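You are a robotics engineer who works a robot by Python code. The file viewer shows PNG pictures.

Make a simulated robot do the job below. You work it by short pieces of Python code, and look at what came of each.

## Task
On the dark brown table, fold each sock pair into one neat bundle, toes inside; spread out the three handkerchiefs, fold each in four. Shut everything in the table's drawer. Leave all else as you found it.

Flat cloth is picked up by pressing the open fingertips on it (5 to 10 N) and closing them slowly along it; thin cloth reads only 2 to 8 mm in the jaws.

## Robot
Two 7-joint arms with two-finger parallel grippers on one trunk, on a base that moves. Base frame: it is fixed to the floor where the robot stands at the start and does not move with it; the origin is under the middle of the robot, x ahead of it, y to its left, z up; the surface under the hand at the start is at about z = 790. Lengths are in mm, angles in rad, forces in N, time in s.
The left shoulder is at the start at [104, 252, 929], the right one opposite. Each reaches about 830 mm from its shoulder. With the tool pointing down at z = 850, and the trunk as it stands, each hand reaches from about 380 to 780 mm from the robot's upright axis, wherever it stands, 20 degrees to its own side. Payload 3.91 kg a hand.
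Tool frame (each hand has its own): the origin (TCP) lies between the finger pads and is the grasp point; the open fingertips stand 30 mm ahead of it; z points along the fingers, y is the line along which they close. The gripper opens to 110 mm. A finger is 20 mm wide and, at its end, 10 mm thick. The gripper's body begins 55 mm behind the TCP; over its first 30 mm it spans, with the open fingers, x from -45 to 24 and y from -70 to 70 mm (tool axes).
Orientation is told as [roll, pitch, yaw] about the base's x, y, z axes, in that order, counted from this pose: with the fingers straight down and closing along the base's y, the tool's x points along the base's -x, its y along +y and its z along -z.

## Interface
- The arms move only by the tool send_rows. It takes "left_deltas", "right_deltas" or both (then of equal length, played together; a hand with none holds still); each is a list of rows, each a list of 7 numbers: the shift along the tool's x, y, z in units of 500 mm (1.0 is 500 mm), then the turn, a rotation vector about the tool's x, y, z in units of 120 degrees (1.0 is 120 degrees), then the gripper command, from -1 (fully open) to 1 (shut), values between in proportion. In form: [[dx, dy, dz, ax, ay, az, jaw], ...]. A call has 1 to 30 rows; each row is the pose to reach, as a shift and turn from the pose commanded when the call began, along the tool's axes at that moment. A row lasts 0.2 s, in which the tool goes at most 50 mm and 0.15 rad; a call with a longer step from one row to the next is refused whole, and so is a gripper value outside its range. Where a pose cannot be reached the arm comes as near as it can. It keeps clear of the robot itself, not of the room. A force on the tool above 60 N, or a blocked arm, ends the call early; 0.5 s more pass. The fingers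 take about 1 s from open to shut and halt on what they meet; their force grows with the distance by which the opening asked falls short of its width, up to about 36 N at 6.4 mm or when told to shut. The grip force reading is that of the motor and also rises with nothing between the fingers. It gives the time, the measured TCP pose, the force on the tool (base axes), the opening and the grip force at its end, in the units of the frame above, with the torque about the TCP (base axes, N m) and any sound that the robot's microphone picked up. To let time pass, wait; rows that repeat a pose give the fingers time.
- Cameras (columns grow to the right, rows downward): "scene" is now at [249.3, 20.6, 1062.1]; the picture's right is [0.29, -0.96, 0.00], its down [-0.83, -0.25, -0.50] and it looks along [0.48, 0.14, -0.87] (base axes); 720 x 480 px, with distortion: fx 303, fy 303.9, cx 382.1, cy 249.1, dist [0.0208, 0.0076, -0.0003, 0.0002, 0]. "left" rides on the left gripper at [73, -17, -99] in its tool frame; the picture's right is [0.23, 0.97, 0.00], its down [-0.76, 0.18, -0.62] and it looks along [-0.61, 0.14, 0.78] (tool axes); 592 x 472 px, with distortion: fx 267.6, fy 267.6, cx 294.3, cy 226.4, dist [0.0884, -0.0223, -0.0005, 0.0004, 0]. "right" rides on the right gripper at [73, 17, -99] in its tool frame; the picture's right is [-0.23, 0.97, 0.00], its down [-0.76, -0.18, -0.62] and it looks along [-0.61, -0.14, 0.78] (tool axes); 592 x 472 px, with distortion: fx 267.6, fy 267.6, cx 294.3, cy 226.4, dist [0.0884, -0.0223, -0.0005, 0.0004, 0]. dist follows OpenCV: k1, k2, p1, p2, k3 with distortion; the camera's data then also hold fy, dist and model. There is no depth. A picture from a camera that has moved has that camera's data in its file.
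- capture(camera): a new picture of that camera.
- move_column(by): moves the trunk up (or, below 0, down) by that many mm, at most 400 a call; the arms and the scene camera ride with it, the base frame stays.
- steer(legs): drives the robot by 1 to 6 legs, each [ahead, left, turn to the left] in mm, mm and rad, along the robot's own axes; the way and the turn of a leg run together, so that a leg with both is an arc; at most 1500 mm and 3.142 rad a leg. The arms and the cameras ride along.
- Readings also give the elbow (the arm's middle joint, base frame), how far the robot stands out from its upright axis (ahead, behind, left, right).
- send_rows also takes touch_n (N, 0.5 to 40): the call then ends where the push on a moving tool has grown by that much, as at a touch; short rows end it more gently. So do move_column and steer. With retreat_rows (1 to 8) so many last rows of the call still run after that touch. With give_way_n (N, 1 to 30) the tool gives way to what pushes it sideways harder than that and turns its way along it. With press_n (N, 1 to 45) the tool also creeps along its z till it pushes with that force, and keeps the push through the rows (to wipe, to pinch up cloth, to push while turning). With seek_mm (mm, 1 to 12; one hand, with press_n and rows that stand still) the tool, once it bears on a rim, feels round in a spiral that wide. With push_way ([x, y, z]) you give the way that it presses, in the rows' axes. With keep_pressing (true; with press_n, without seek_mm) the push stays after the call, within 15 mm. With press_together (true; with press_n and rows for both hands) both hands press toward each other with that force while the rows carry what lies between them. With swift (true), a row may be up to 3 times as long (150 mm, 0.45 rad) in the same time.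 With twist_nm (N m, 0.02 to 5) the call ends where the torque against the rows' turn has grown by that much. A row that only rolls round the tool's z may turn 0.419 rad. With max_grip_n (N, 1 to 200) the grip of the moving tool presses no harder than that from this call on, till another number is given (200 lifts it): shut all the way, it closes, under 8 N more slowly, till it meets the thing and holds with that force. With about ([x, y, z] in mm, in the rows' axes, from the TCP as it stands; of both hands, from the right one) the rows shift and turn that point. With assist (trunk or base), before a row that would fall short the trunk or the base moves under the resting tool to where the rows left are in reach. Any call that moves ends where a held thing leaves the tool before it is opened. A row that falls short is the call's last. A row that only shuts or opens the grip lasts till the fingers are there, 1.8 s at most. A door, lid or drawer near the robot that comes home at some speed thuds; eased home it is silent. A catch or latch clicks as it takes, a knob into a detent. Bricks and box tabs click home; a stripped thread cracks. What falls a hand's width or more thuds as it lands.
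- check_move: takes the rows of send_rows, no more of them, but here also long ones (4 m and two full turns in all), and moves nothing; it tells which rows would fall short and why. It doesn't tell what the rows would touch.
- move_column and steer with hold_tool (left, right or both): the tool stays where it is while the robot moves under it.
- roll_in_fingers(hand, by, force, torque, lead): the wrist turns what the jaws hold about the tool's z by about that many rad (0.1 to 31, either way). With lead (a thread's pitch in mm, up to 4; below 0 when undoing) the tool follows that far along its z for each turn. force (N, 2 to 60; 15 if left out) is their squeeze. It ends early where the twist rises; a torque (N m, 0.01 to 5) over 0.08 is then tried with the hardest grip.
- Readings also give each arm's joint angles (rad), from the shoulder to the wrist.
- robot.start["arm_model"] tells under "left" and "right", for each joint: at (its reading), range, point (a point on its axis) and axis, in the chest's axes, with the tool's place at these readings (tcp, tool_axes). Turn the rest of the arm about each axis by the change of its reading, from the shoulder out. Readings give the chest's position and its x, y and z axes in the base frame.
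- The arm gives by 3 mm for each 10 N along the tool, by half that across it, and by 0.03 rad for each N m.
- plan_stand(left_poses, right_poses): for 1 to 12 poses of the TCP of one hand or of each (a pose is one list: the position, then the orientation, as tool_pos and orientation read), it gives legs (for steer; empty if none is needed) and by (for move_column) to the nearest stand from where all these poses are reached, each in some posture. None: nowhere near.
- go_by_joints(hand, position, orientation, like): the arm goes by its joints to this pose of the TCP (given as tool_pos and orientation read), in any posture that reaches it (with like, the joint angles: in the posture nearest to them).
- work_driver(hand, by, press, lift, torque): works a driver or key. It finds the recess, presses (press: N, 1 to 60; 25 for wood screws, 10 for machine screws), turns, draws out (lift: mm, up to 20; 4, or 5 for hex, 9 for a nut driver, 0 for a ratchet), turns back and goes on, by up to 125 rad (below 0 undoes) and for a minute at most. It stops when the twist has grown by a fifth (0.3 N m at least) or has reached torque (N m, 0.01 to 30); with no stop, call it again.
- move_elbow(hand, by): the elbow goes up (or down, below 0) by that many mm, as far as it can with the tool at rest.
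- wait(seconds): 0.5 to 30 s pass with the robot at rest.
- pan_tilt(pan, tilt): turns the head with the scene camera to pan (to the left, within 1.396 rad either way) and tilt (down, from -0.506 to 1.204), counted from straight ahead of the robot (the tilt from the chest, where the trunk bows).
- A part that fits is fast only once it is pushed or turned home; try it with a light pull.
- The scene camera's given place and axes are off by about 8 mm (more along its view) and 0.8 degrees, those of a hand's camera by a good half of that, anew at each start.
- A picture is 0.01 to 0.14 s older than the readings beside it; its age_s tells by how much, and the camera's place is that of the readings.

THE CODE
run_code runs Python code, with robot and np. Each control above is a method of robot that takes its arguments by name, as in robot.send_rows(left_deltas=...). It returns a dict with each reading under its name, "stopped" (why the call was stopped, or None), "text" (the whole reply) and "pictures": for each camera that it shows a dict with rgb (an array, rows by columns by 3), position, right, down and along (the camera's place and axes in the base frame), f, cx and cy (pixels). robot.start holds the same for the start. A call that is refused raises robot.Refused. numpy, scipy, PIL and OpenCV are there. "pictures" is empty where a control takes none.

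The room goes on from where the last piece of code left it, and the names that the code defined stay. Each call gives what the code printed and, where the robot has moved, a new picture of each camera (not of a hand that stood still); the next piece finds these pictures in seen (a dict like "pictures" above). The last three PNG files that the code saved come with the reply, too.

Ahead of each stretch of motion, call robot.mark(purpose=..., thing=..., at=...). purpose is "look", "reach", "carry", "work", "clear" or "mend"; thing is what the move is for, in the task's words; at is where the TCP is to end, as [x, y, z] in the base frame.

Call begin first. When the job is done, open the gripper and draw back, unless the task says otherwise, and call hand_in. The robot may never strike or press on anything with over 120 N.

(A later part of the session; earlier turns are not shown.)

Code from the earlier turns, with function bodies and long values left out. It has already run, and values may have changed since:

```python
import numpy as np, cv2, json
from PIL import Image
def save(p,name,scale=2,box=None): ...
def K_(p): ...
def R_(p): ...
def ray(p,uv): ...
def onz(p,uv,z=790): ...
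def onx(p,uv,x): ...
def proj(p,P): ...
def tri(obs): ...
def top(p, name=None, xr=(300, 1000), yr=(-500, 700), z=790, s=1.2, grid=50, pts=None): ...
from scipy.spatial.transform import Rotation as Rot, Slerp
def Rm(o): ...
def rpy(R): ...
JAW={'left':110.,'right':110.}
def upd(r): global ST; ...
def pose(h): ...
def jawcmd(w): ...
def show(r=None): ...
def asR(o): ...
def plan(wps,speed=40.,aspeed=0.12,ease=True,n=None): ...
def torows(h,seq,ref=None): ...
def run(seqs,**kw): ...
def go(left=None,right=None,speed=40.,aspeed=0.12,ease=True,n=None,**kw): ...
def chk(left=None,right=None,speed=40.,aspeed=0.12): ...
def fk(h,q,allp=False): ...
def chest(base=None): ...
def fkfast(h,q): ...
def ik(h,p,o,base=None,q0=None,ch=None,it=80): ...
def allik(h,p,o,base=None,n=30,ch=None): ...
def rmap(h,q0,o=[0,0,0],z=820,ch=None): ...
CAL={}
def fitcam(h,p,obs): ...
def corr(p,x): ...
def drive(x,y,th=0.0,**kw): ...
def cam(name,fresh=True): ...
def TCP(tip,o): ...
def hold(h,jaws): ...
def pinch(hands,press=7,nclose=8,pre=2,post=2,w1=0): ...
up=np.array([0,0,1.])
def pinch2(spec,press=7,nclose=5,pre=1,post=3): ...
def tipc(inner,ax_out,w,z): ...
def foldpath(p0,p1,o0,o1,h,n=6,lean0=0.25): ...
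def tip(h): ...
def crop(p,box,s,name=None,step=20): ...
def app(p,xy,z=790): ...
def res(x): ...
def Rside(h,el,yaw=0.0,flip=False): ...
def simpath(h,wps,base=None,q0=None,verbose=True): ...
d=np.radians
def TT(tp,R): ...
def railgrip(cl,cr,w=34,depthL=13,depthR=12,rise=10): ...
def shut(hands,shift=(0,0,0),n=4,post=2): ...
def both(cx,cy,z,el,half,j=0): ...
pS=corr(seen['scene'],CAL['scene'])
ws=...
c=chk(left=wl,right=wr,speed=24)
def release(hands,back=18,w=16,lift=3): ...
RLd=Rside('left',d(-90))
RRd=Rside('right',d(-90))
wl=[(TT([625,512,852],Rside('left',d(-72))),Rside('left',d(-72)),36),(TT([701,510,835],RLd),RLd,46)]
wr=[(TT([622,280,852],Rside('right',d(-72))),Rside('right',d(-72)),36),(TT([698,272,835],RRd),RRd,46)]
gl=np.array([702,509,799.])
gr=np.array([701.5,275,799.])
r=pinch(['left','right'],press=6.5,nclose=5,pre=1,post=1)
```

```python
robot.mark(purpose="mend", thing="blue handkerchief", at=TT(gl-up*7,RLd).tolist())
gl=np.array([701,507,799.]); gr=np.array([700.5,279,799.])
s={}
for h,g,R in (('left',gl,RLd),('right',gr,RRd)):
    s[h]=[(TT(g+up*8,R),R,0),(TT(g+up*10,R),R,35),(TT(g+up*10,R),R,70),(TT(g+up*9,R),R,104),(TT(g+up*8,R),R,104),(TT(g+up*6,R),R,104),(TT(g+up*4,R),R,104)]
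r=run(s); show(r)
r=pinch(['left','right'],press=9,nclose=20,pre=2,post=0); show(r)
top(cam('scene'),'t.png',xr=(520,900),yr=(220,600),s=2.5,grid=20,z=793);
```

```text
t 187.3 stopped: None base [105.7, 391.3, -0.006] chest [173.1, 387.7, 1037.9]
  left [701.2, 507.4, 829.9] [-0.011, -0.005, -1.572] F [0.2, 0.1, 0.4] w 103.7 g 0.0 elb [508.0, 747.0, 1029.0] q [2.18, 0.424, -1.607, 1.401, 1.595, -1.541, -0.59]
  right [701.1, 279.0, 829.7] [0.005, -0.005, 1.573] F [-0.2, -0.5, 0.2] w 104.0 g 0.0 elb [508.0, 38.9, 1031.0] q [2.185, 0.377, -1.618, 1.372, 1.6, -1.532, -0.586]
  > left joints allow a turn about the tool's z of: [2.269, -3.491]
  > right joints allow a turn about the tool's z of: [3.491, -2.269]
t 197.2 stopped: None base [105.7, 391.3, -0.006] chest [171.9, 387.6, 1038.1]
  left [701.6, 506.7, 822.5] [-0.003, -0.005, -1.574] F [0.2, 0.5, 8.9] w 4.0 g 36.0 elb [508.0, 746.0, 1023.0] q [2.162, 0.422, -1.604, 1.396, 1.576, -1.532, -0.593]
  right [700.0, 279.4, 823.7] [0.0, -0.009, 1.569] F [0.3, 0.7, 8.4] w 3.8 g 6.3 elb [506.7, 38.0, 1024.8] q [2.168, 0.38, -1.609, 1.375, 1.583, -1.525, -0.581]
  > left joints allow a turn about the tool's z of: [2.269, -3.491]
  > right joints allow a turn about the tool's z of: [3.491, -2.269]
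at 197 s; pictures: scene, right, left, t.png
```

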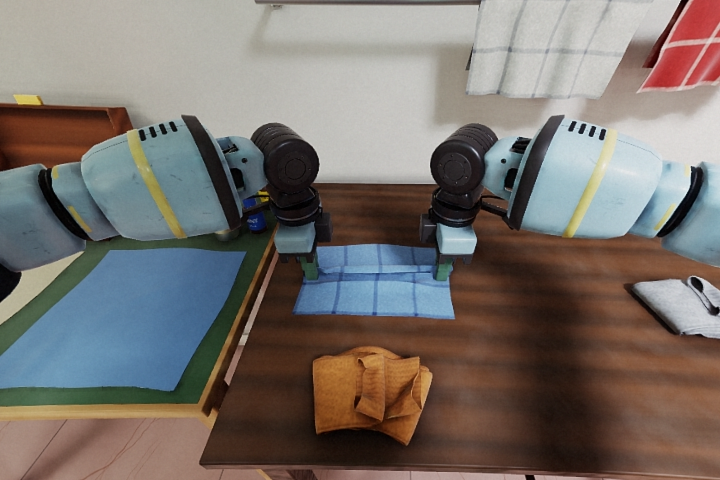

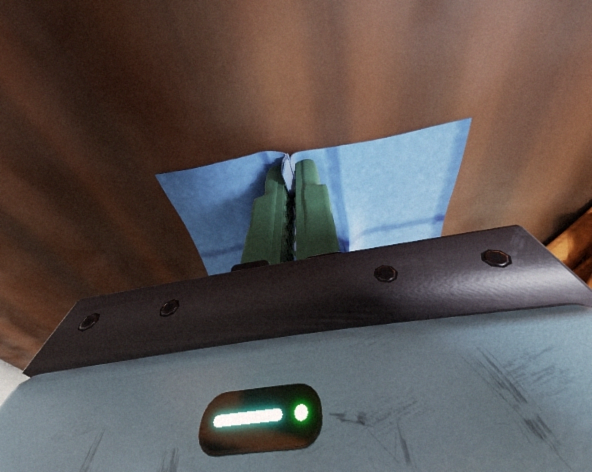

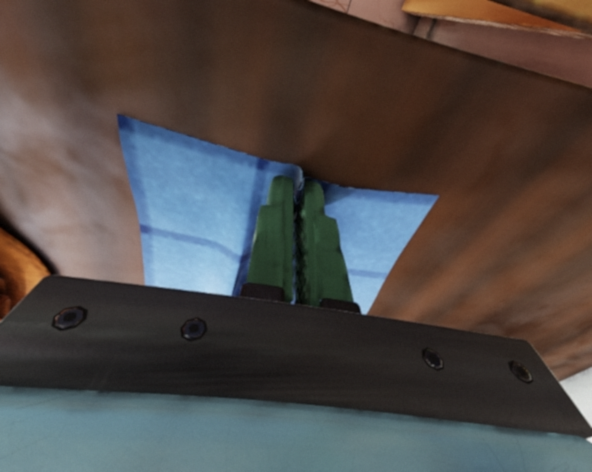

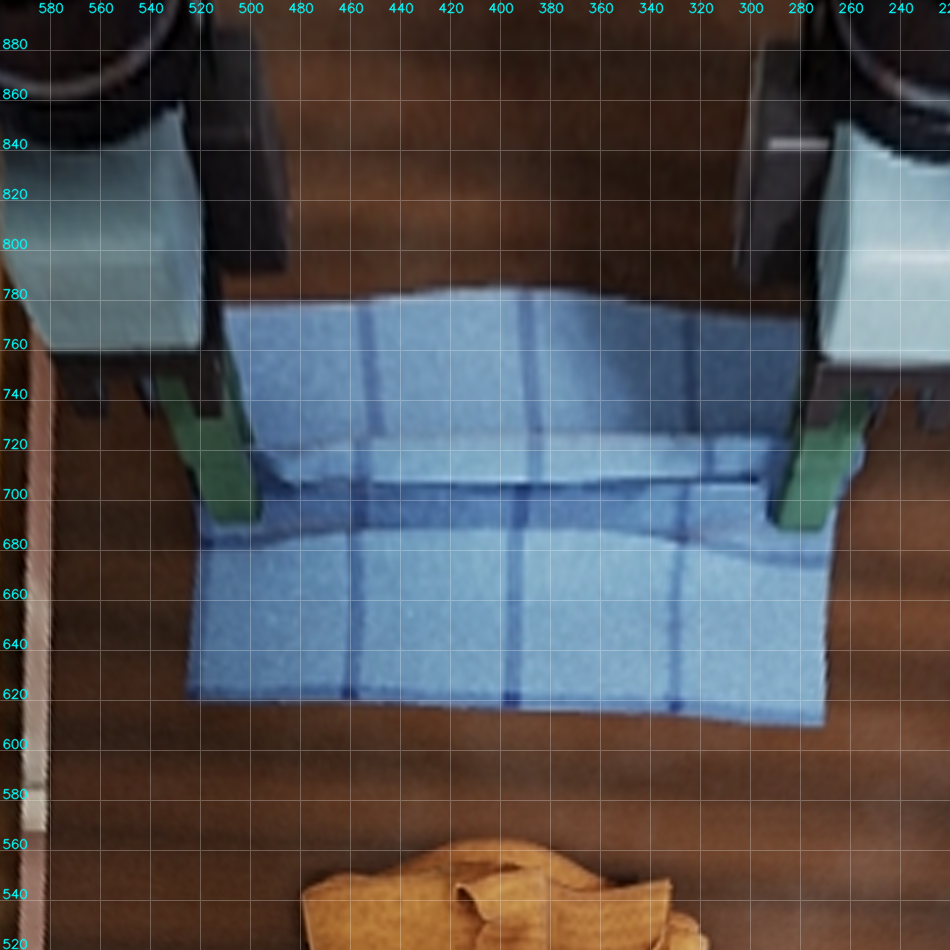

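```python
crop(cam('scene'),(280,230,470,330),7,'a.png')
Image.fromarray(np.hstack([crop(cam('left'),(240,130,360,250),5),crop(cam('right'),(230,120,350,240),5)])).save('b.png')
```

```text
at 197 s; pictures: a.png, b.png
```

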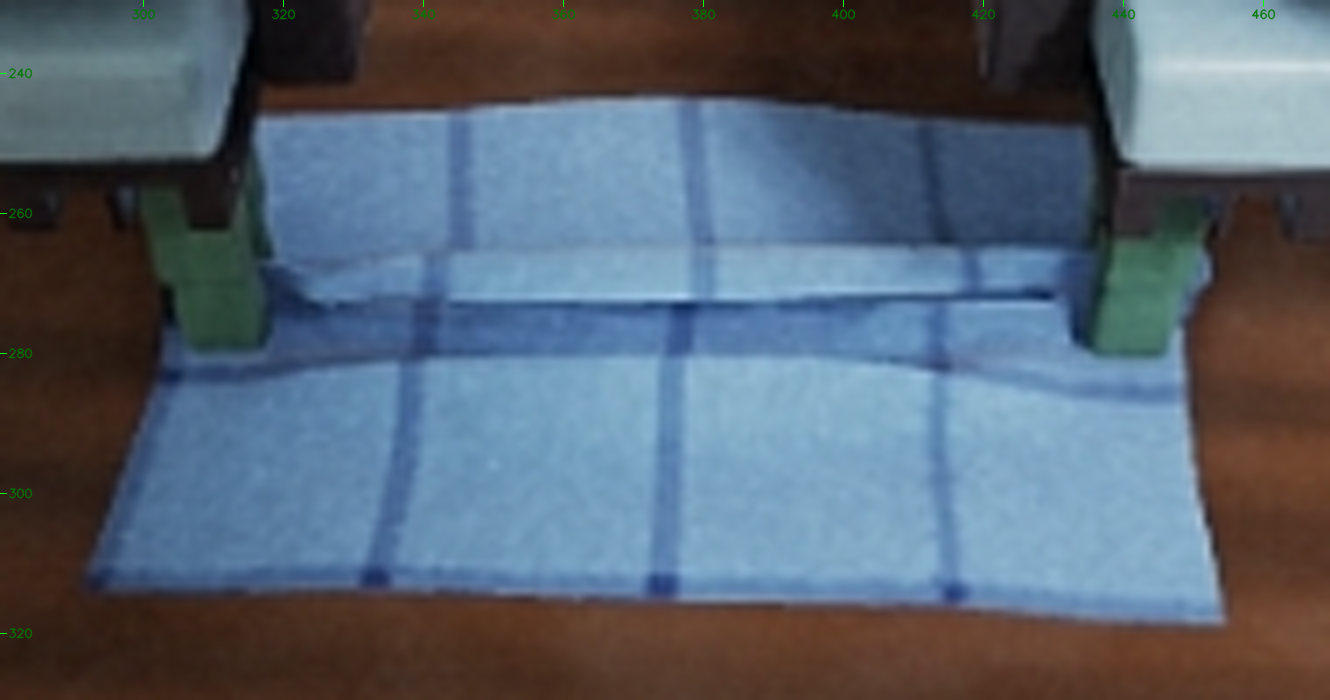

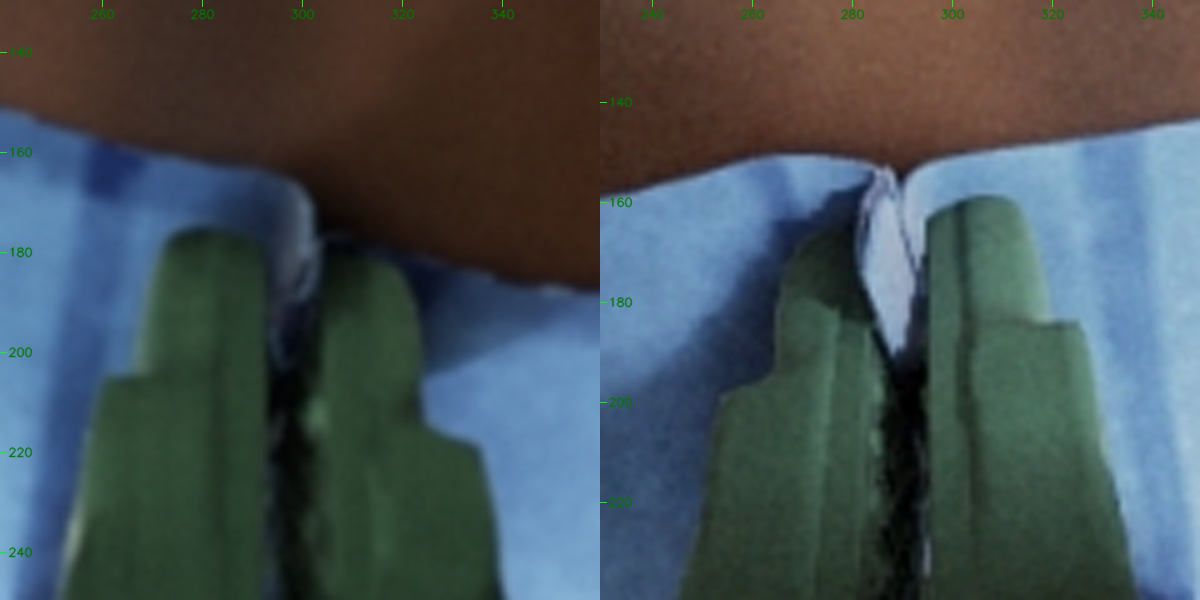

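```python
robot.mark(purpose="mend", thing="blue handkerchief", at=TT(gl-up*7,RLd).tolist())
a={h+'_deltas':hold(h,list(np.linspace(12,108,9))+[108]) for h in ('left','right')}
r=upd(robot.send_rows(**a,press_n=7)); JAW['left']=JAW['right']=108; show(r)
s={}
for h,g,R in (('left',gl,RLd),('right',gr,RRd)):
    s[h]=[(TT(g+up*8,R),R,108),(TT(g+up*10,R),R,108),(TT(g+up*10,R),R,85),(TT(g+up*10,R),R,66),(TT(g+up*10,R),R,66)]
r=run(s); show(r)
top(cam('scene'),'t.png',xr=(520,900),yr=(220,600),s=2.5,grid=20,z=793)
top(cam('left'),'tl.png',xr=(550,860),yr=(400,580),s=3,grid=20,z=793)
top(cam('right'),'tr.png',xr=(550,860),yr=(200,380),s=3,grid=20,z=793);
```

```text
t 210.4 stopped: None base [105.7, 391.3, -0.006] chest [171.8, 387.4, 1038.1]
  left [700.5, 507.0, 822.4] [0.002, -0.005, -1.578] F [-1.0, -0.5, 7.1] w 107.3 g 0.1 elb [507.0, 747.9, 1022.2] q [2.159, 0.428, -1.6, 1.407, 1.569, -1.532, -0.59]
  right [699.7, 279.2, 823.9] [-0.003, -0.007, 1.571] F [-1.9, -0.4, 7.2] w 107.9 g 0.0 elb [507.1, 37.0, 1025.0] q [2.166, 0.38, -1.607, 1.379, 1.578, -1.525, -0.579]
  > left joints allow a turn about the tool's z of: [2.269, -3.491]
  > right joints allow a turn about the tool's z of: [3.491, -2.269]
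t 212.3 stopped: None base [105.7, 391.3, -0.006] chest [173.1, 387.6, 1037.8]
  left [702.4, 506.8, 835.3] [-0.007, 0.003, -1.569] F [-0.1, -0.2, 0.0] w 65.7 g 0.1 elb [508.1, 745.0, 1029.1] q [2.176, 0.419, -1.588, 1.395, 1.585, -1.566, -0.585]
  right [701.5, 278.4, 835.2] [0.014, 0.002, 1.571] F [-0.3, -0.7, 0.0] w 66.1 g 0.2 elb [508.0, 39.9, 1029.9] q [2.182, 0.372, -1.595, 1.36, 1.597, -1.562, -0.59]
  > left joints allow a turn about the tool's z of: [2.269, -3.491]
  > right joints allow a turn about the tool's z of: [3.491, -2.269]
at 212 s; pictures: scene, right, left, t.png, tl.png, tr.png
```

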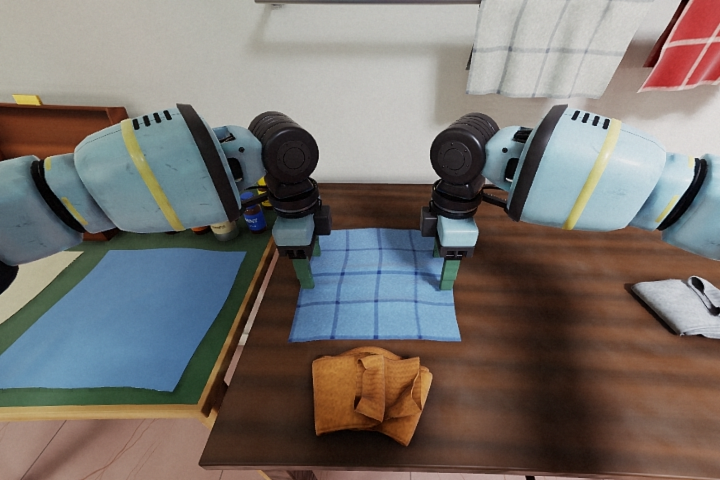

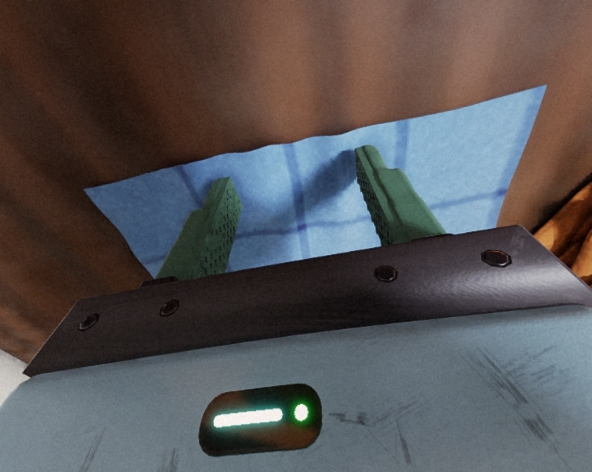

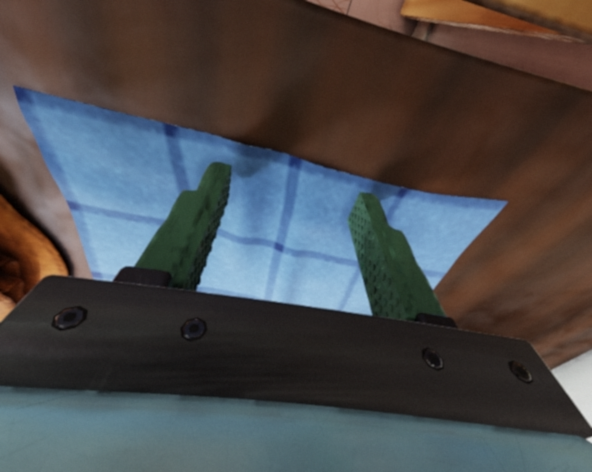

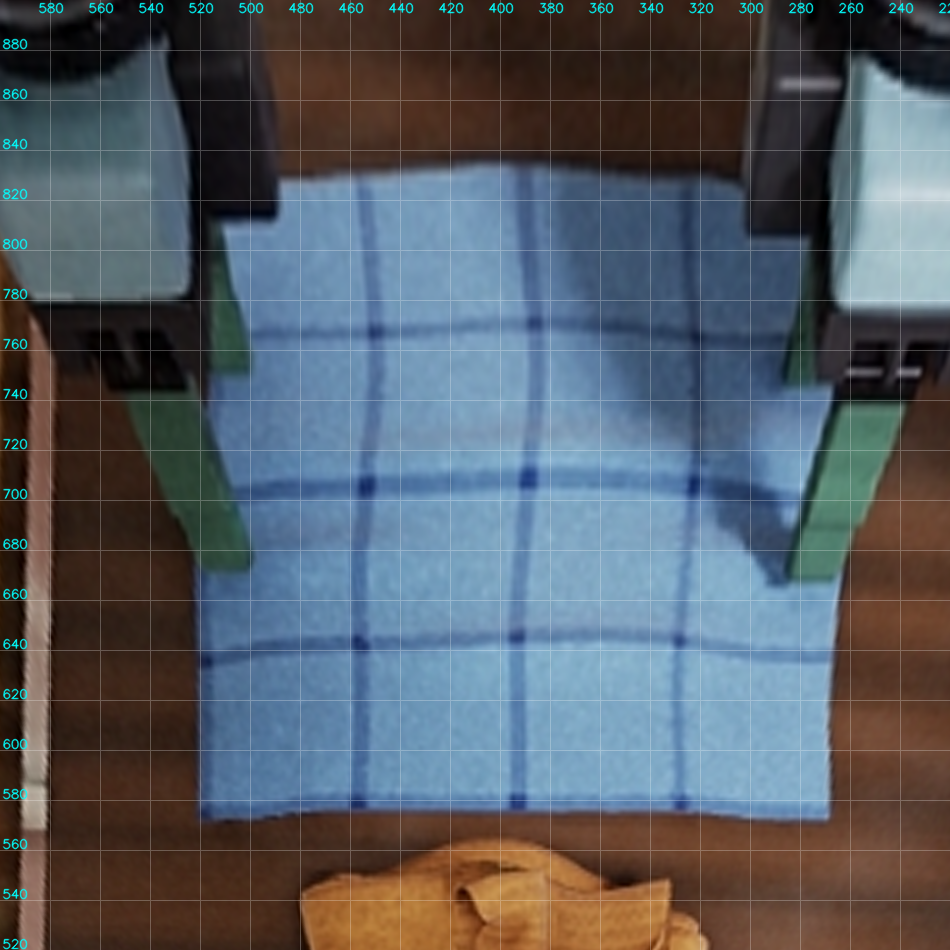

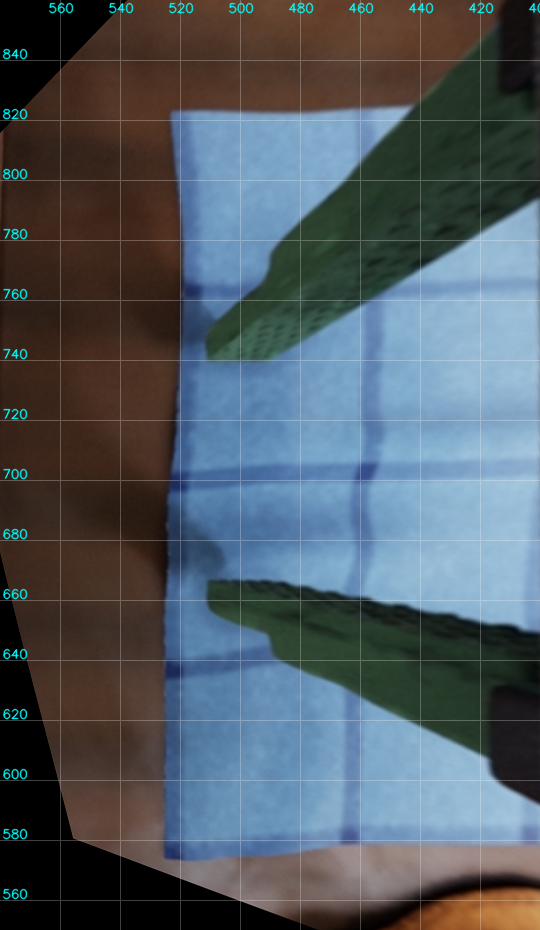

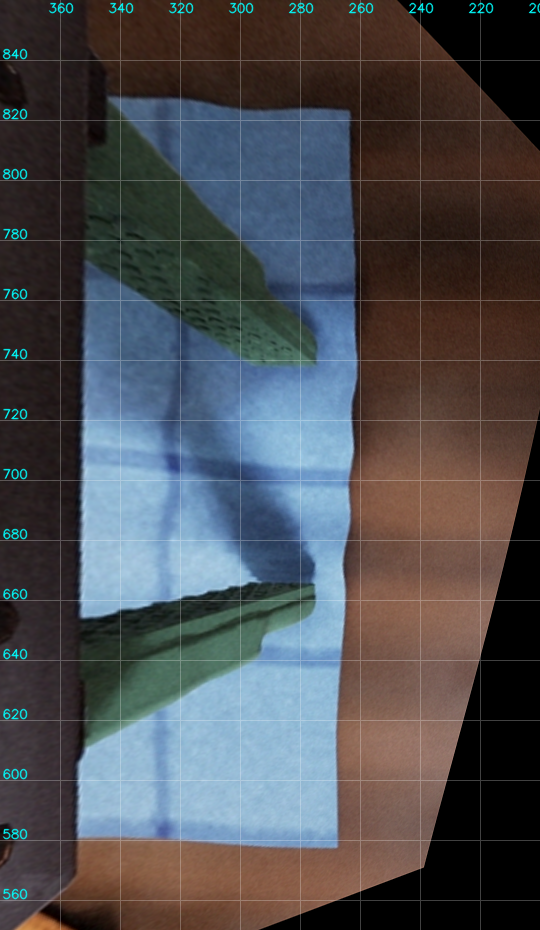

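```python
gl=np.array([701,508,799.]); gr=np.array([702.5,278,799.])
robot.mark(purpose="work", thing="blue handkerchief", at=TT(gl-up*7,RLd).tolist())
r=go(left=[(TT(gl,RLd),RLd,66)],right=[(TT(gr,RRd),RRd,66)],n=1)
r=pinch(['left','right'],press=9,nclose=11,pre=1,post=0); show(r)
crop(cam('scene'),(280,220,470,340),6,'a.png')
Image.fromarray(np.hstack([crop(cam('left'),(240,130,360,250),5),crop(cam('right'),(230,120,350,240),5)])).save('b.png')
```

```text
t 226.3 stopped: None base [105.7, 391.3, -0.006] chest [171.5, 387.8, 1038.0]
  left [699.7, 507.9, 822.5] [0.002, -0.002, -1.571] F [-1.5, -0.4, 9.3] w 2.5 g 36.4 elb [506.9, 747.9, 1020.0] q [2.149, 0.429, -1.585, 1.41, 1.557, -1.545, -0.581]
  right [701.5, 278.7, 823.6] [-0.008, -0.003, 1.565] F [-1.7, 0.6, 8.5] w 5.2 g 4.1 elb [506.8, 38.1, 1022.0] q [2.157, 0.379, -1.597, 1.374, 1.562, -1.532, -0.578]
  > left joints allow a turn about the tool's z of: [2.269, -3.491]
  > right joints allow a turn about the tool's z of: [3.491, -2.269]
at 226 s; pictures: scene, right, left, a.png, b.png
```

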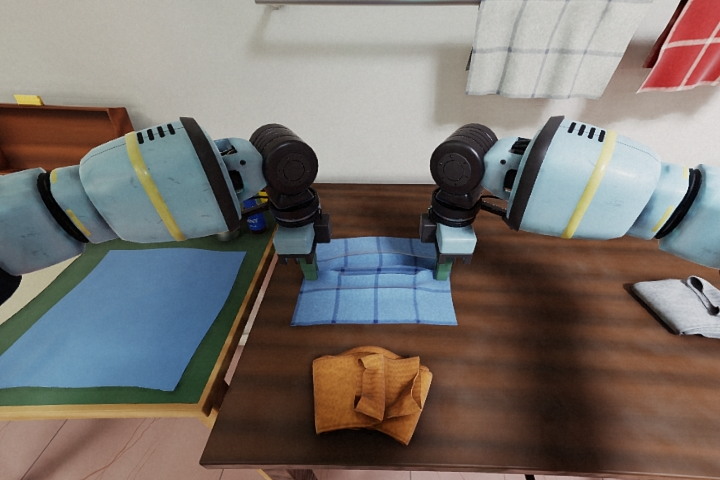

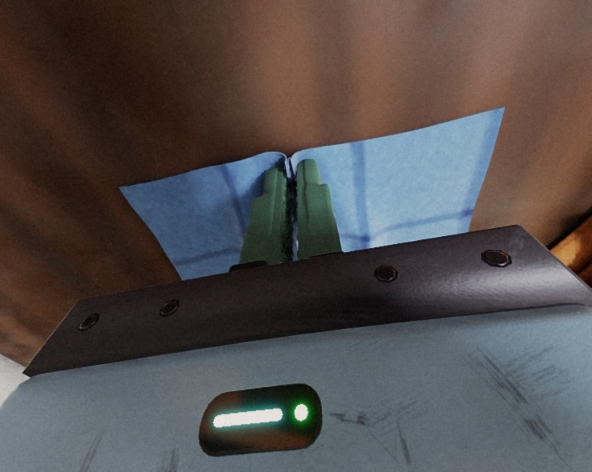

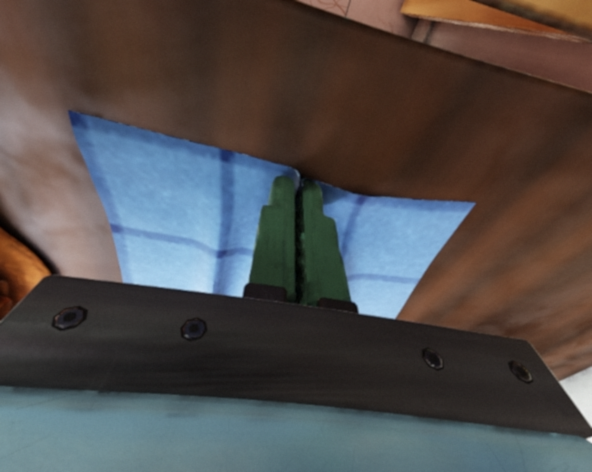

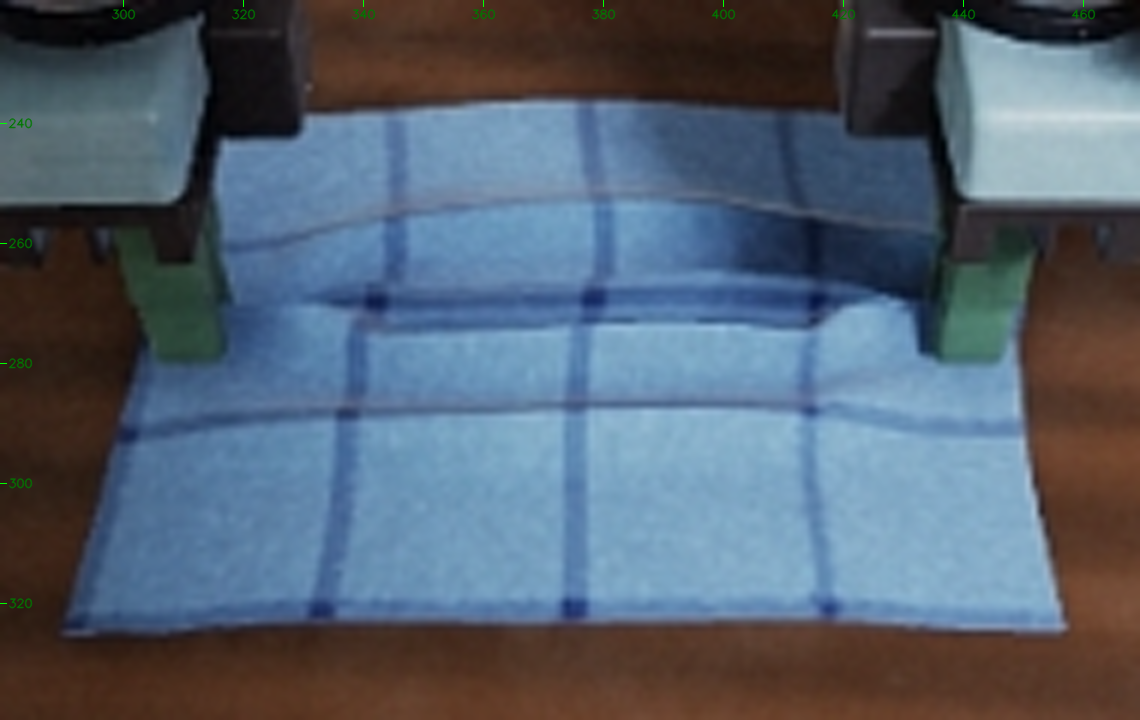

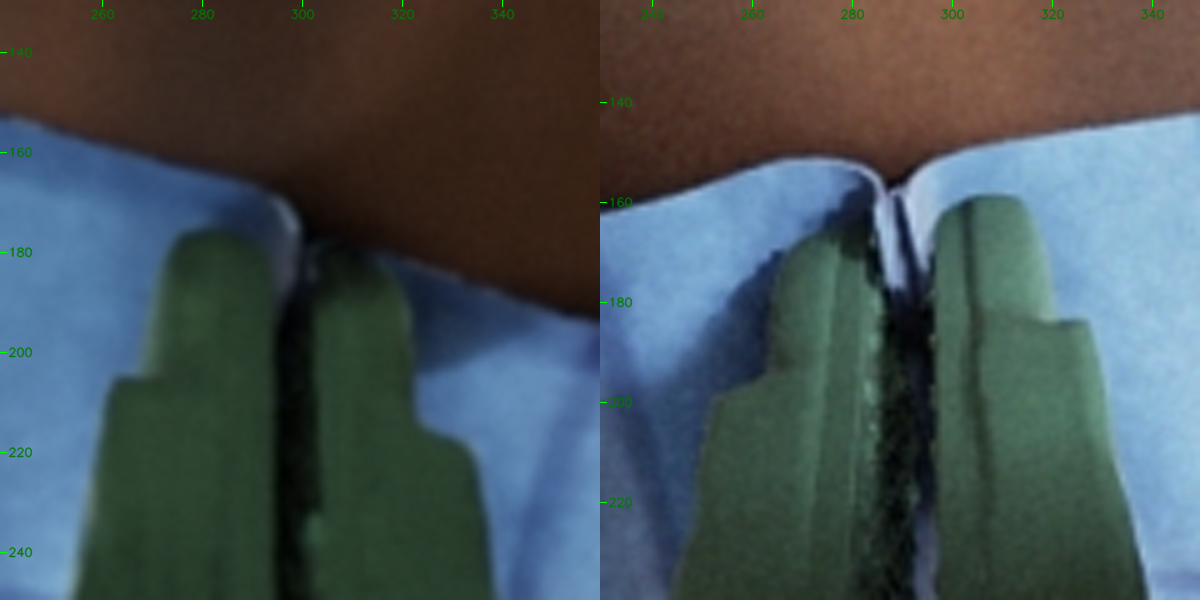

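```python
robot.mark(purpose="work", thing="blue handkerchief", at=[715,508,950])
RL1=Rside('left',d(-82)); RR1=Rside('right',d(-82))
r=go(left=[(TT([701,508,860],RLd),RLd,0),(TT([715,509,925],RL1),RL1,0)],right=[(TT([702,278,860],RRd),RRd,0),(TT([716,277,925],RR1),RR1,0)],speed=22); show(r)
crop(cam('scene'),(270,160,480,320),5,'a.png');
```

```text
t 228.2 stopped: None base [105.7, 391.3, -0.006] chest [173.3, 387.7, 1037.0]
  left [712.1, 509.6, 949.3] [0.138, 0.001, -1.571] F [0.0, -0.2, -0.1] w 2.3 g 36.0 elb [500.8, 750.3, 1082.9] q [2.344, 0.436, -1.497, 1.428, 1.588, -1.665, -0.569]
  right [713.5, 277.3, 949.3] [-0.131, 0.007, 1.572] F [0.0, -0.3, 0.1] w 2.3 g 36.5 elb [502.1, 37.9, 1085.8] q [2.351, 0.377, -1.511, 1.375, 1.599, -1.662, -0.579]
  > left joints allow a turn about the tool's z of: [2.443, -3.491]
  > right joints allow a turn about the tool's z of: [3.491, -2.269]
at 229 s; pictures: scene, right, left, a.png
```

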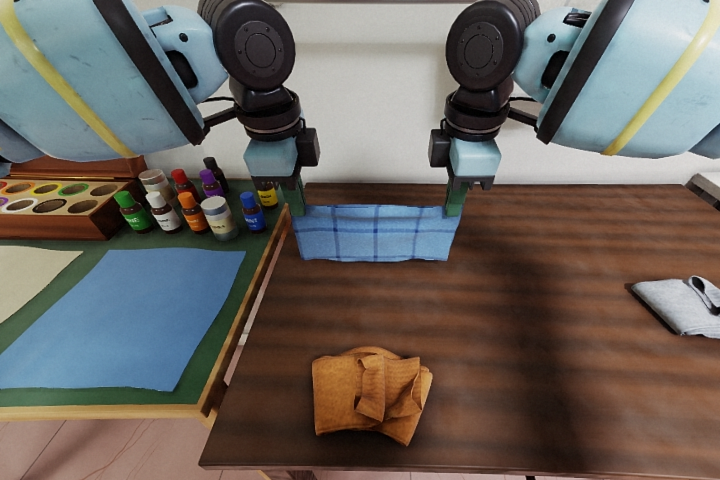

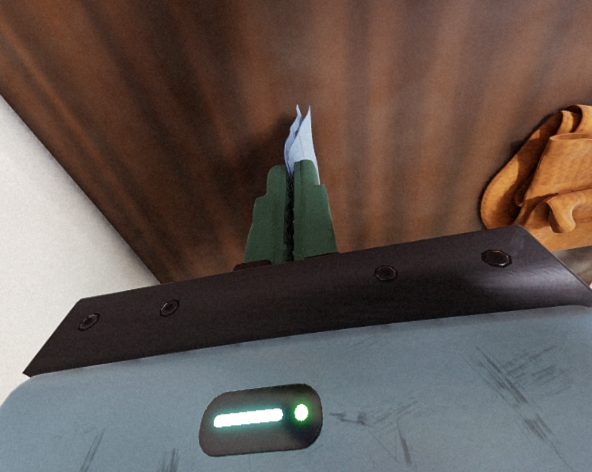

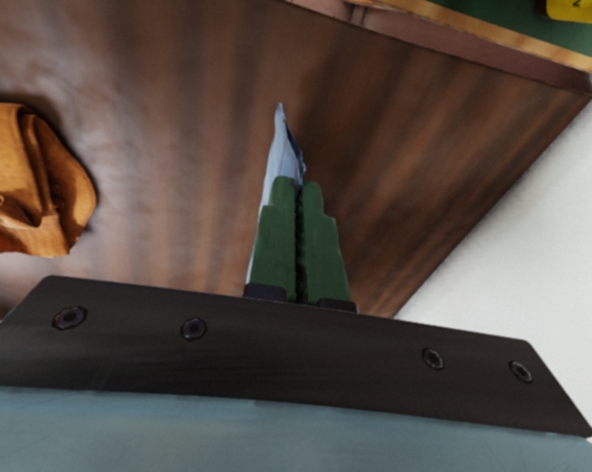

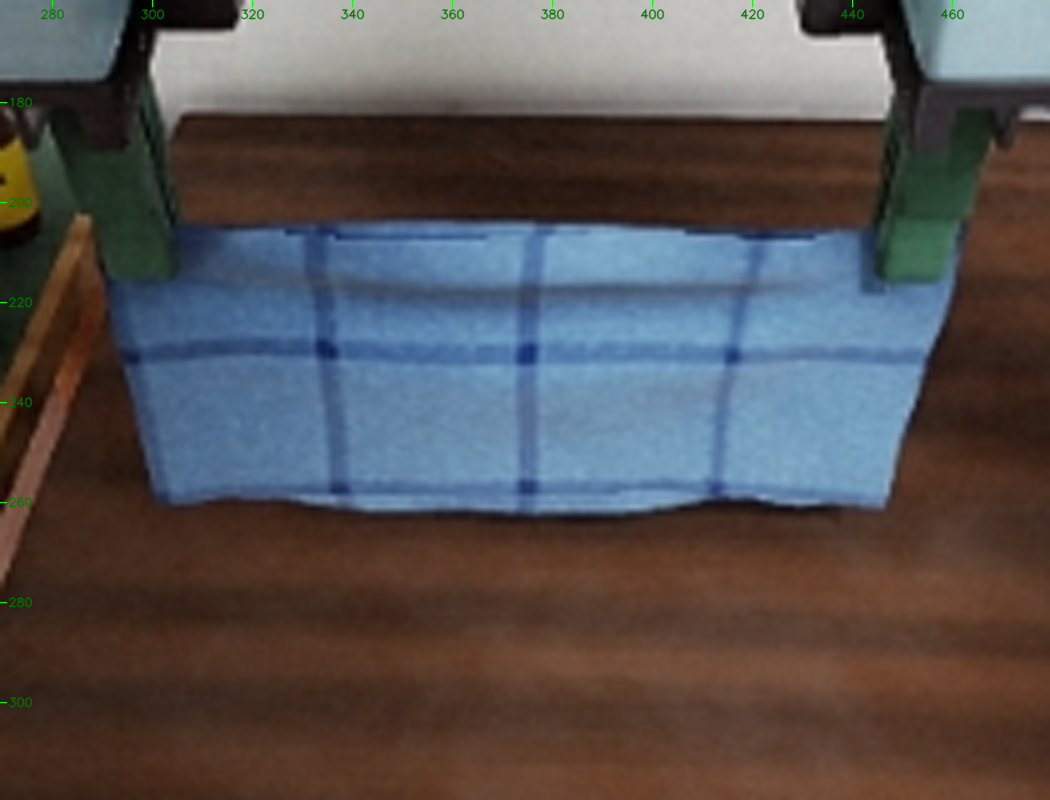

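```python
pS=cam('scene')
print(onx(pS,[[377,204.5],[375,230.5],[375,258.5],[375,262],[333,205.5],[335,229.5],[337,258.5],[310,205.5],[296,231],[301,260],[440,206],[454,231],[446,261]],714))
Image.fromarray(np.hstack([crop(cam('left'),(240,90,360,210),5),crop(cam('right'),(230,90,350,210),5)])).save('b.png')
```

```text
[[714.   389.74 933.02]
 [714.   393.5  883.3 ]
 [714.   394.49 820.58]
 [714.   394.63 811.95]
 [714.   455.18 931.44]
 [714.   457.07 885.62]
 [714.   460.45 820.95]
 [714.   489.26 931.52]
 [714.   519.43 882.77]
 [714.   523.34 817.64]
 [714.   295.78 929.91]
 [714.   267.06 881.64]
 [714.   270.08 813.76]]
at 229 s; pictures: b.png
```

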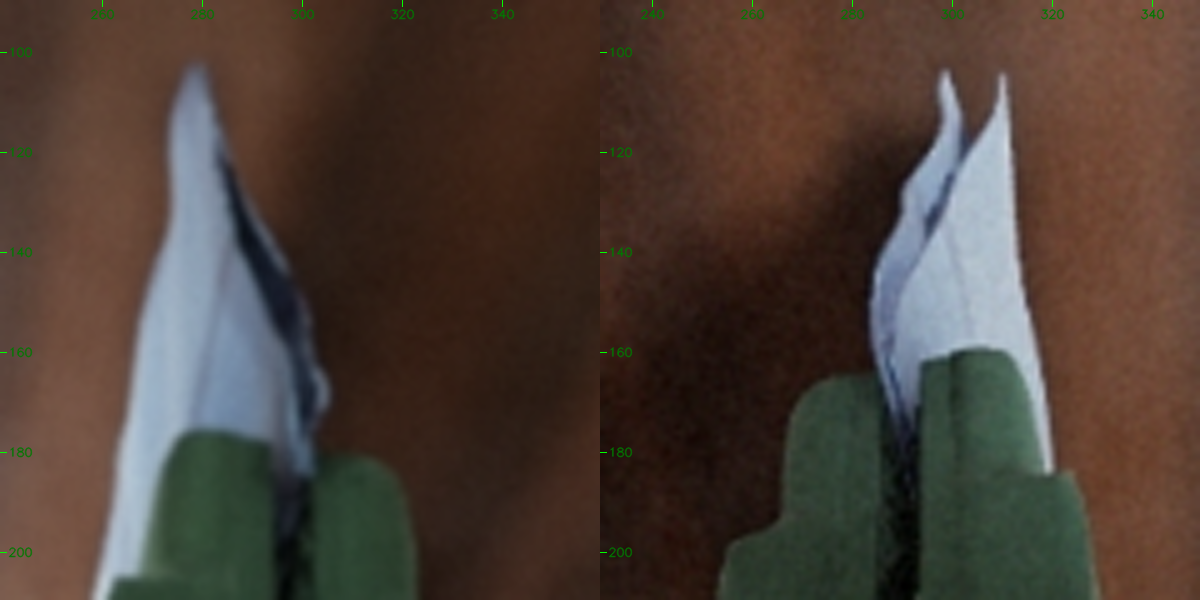

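```python
def two(cx,yl,yr,z,el,j=0):
    L=Rside('left',el); R=Rside('right',el)
    return (TT([cx,yl,z],L),L,j),(TT([cx,yr,z],R),R,j)
ws=[two(728,509.5,276.5,915,d(-78)),two(708,509.5,276.5,888,d(-72)),two(655,509.5,276.5,838,d(-63)),two(618,509.5,276.5,806,d(-56)),two(600,509.5,276.5,800,d(-55))]
wl=[w[0] for w in ws]; wr=[w[1] for w in ws]
robot.mark(purpose="work", thing="blue handkerchief", at=wl[-1][0].tolist())
r=go(left=wl,right=wr,speed=18); show(r)
robot.mark(purpose="clear", thing="blue handkerchief", at=[560,510,850])
r=release(['left','right'],back=20); show(r)
top(cam('scene'),'t.png',xr=(520,800),yr=(220,600),s=3,grid=20,z=794);
```

```text
t 232.0 stopped: None base [105.7, 391.3, -0.006] chest [173.2, 387.6, 1037.4]
  left [582.0, 509.0, 824.2] [0.609, 0.0, -1.567] F [-0.1, -0.3, -0.1] w 2.3 g 36.0 elb [475.1, 814.9, 1016.9] q [2.15, 0.649, -1.717, 2.309, 0.848, -1.545, 0.148]
  right [583.1, 276.6, 823.7] [-0.614, -0.002, 1.574] F [1.0, 0.6, 0.2] w 2.3 g 36.1 elb [477.9, -30.0, 1020.9] q [2.168, 0.599, -1.74, 2.283, 0.848, -1.527, 0.164]
  > left joints allow a turn about the tool's z of: [3.665, -3.491]
  > right joints allow a turn about the tool's z of: [3.491, -3.84]
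t 233.8 stopped: None base [105.7, 391.3, -0.006] chest [173.2, 387.6, 1038.5]
  left [560.1, 509.1, 849.7] [0.607, 0.0, -1.567] F [-0.1, 0.3, 0.1] w 22.5 g 0.0 elb [475.1, 815.2, 1032.1] q [2.199, 0.651, -1.684, 2.389, 0.92, -1.604, 0.194]
  right [560.8, 276.6, 848.6] [-0.614, -0.002, 1.574] F [1.2, 0.4, 0.2] w 22.5 g 0.0 elb [477.8, -29.9, 1037.8] q [2.22, 0.599, -1.709, 2.361, 0.92, -1.585, 0.209]
  > left joints allow a turn about the tool's z of: [3.665, -3.142]
  > right joints allow a turn about the tool's z of: [3.142, -3.665]
at 234 s; pictures: scene, right, left, t.png
```

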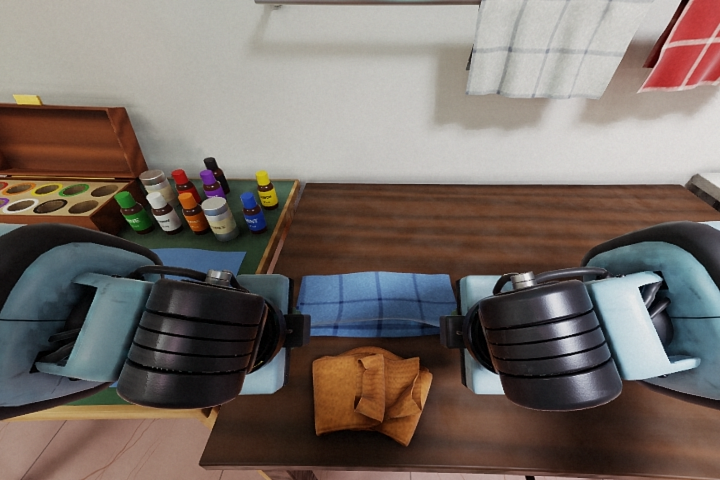

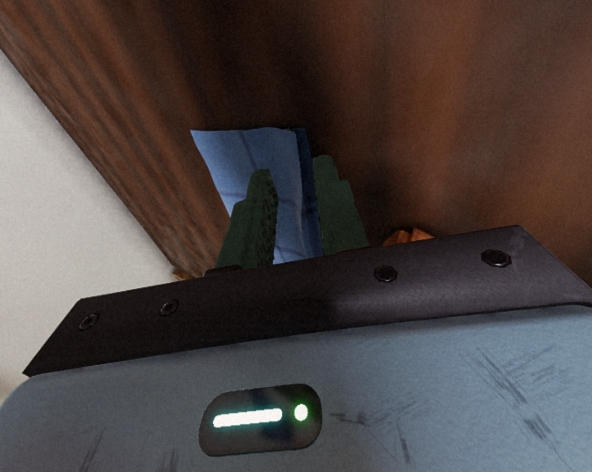

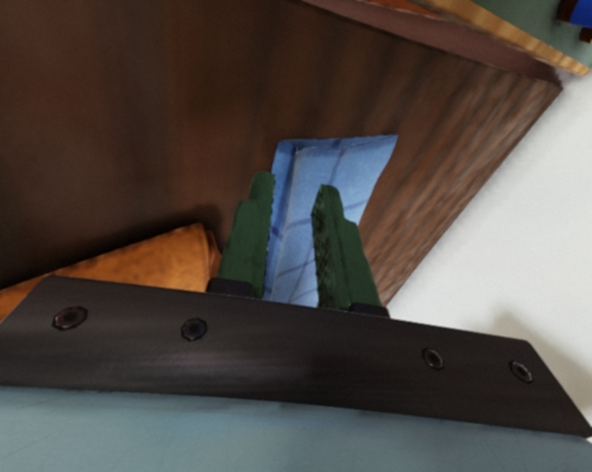

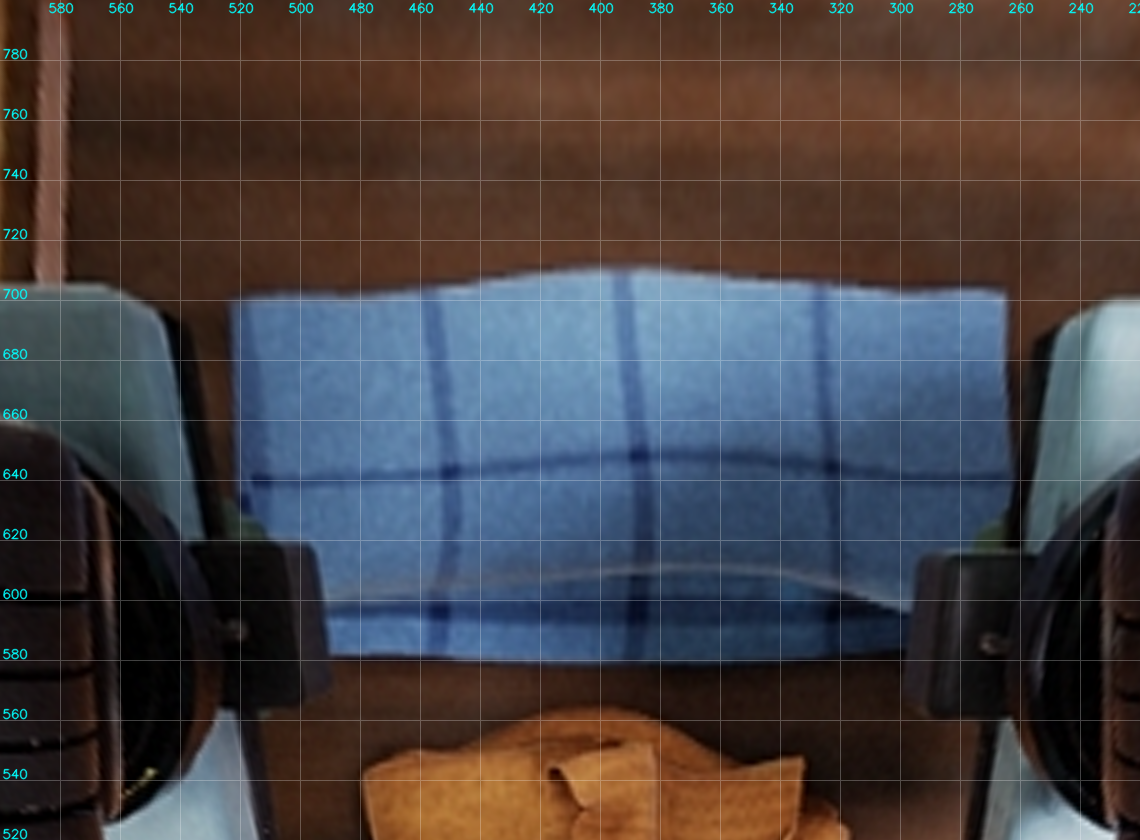

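```python
def Rz(a): return Rot.from_euler('z',a).as_matrix()
def Rx(a): return Rot.from_euler('x',a).as_matrix()
def Ry(a): return Rot.from_euler('y',a).as_matrix()
def pairpose(c,ang,half,splay=0.16,el=-np.pi/2,j=0):
    """hands side by side about tip centre c; ang=0: left hand on +y, jaws along x. Cameras outward."""
    out=[]
    for h,s in (('left',1),('right',-1)):
        R=Rside(h,el); R=Rot.from_rotvec(R[:,1]*(-splay if np.dot(np.cross(R[:,1],R[:,2]),R[:,0])>0 else splay)).as_matrix()@R
        R=Rz(ang)@R; tp=np.array(c,float)+Rz(ang)@np.array([0,s*half,0])
        out.append((TT(tp,R),R,j))
    return out
a,b=pairpose([636,392,830],-np.pi/2,44); print(a[0],a[1][:,2],a[1][:,0],b[0],b[1][:,2],b[1][:,0])
ws=[pairpose([610,392,880],0,115,0.05,d(-75),40),pairpose([630,392,875],-np.pi/4,75,0.14,d(-86),60),pairpose([636,392,830],-np.pi/2,44,0.18,j=64)]
wl=[w[0] for w in ws]; wr=[w[1] for w in ws]
chk(left=wl,right=wr); simpath('left',[w[:2] for w in wl]); simpath('right',[w[:2] for w in wr]);
```

```text
[684.78 392.   859.62] [-0.16 -0.   -0.99] [ 0.99  0.   -0.16] [587.22 392.   859.62] [ 0.16 -0.   -0.99] [-0.99 -0.   -0.16]
19 rows: every row is in reach
   left [602. 508. 909.] err 0.0 dq 0.15 q [ 2.3   0.65 -1.51  2.04  1.47 -1.55 -0.18] elb [ 473.  815. 1065.] wr [ 553.  518. 1092.]
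   left [685. 449. 905.] err 0.0 dq 0.13 q [ 2.23  0.35 -1.47  1.38  1.72 -1.6  -1.31] elb [ 514.  725. 1051.] wr [ 694.  478. 1092.]
   left [685. 392. 860.] err 0.0 dq 0.11 q [ 2.18  0.07 -1.52  1.05  1.71 -1.72 -2.14] elb [ 526.  632. 1032.] wr [ 719.  392. 1046.]
   right [602. 276. 909.] err 0.0 dq 0.15 q [ 2.31  0.61 -1.54  2.01  1.48 -1.53 -0.17] elb [ 474.  -31. 1071.] wr [ 553.  266. 1092.]
   right [573. 337. 905.] err 0.3 dq 0.12 q [ 2.3   0.42 -1.51  1.94  1.58 -1.58  0.73] elb [ 500.   24. 1069.] wr [ 545.  328. 1092.]
   right [587. 392. 860.] err 0.2 dq 0.11 q [ 2.23  0.23 -1.59  1.8   1.45 -1.55  1.56] elb [ 518.   85. 1049.] wr [ 553.  392. 1047.]
at 234 s; pictures: scene
```

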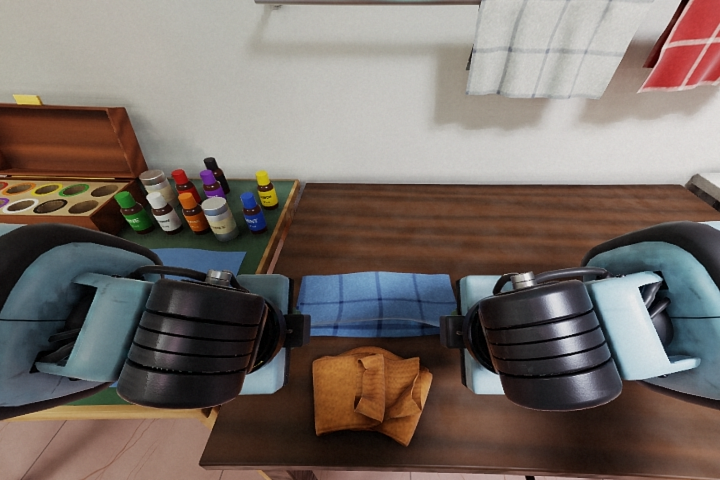

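```python
robot.mark(purpose="reach", thing="blue handkerchief", at=wl[-1][0].tolist())
r=go(left=wl,right=wr,aspeed=0.135); show(r)
top(cam('left'),'tl.png',xr=(560,740),yr=(240,550),s=3.5,grid=20,z=794)
top(cam('right'),'tr.png',xr=(560,740),yr=(240,550),s=3.5,grid=20,z=794);
```

```text
t 237.7 stopped: None base [105.7, 391.4, -0.006] chest [173.2, 387.6, 1038.1]
  left [685.2, 391.3, 859.1] [0.003, -0.178, 3.138] F [0.2, 0.1, -0.2] w 63.4 g 0.0 elb [524.8, 631.7, 1028.0] q [2.164, 0.073, -1.496, 1.058, 1.682, -1.728, -2.138]
  right [587.5, 392.3, 859.3] [-0.003, -0.185, -0.007] F [0.2, -0.2, 0.1] w 63.4 g 0.1 elb [518.1, 86.2, 1043.8] q [2.222, 0.23, -1.571, 1.792, 1.44, -1.573, 1.562]
  > left joints allow a turn about the tool's z of: [0.873, -5.236]
  > right joints allow a turn about the tool's z of: [1.396, -4.538]
at 238 s; pictures: scene, right, left, tl.png, tr.png
```

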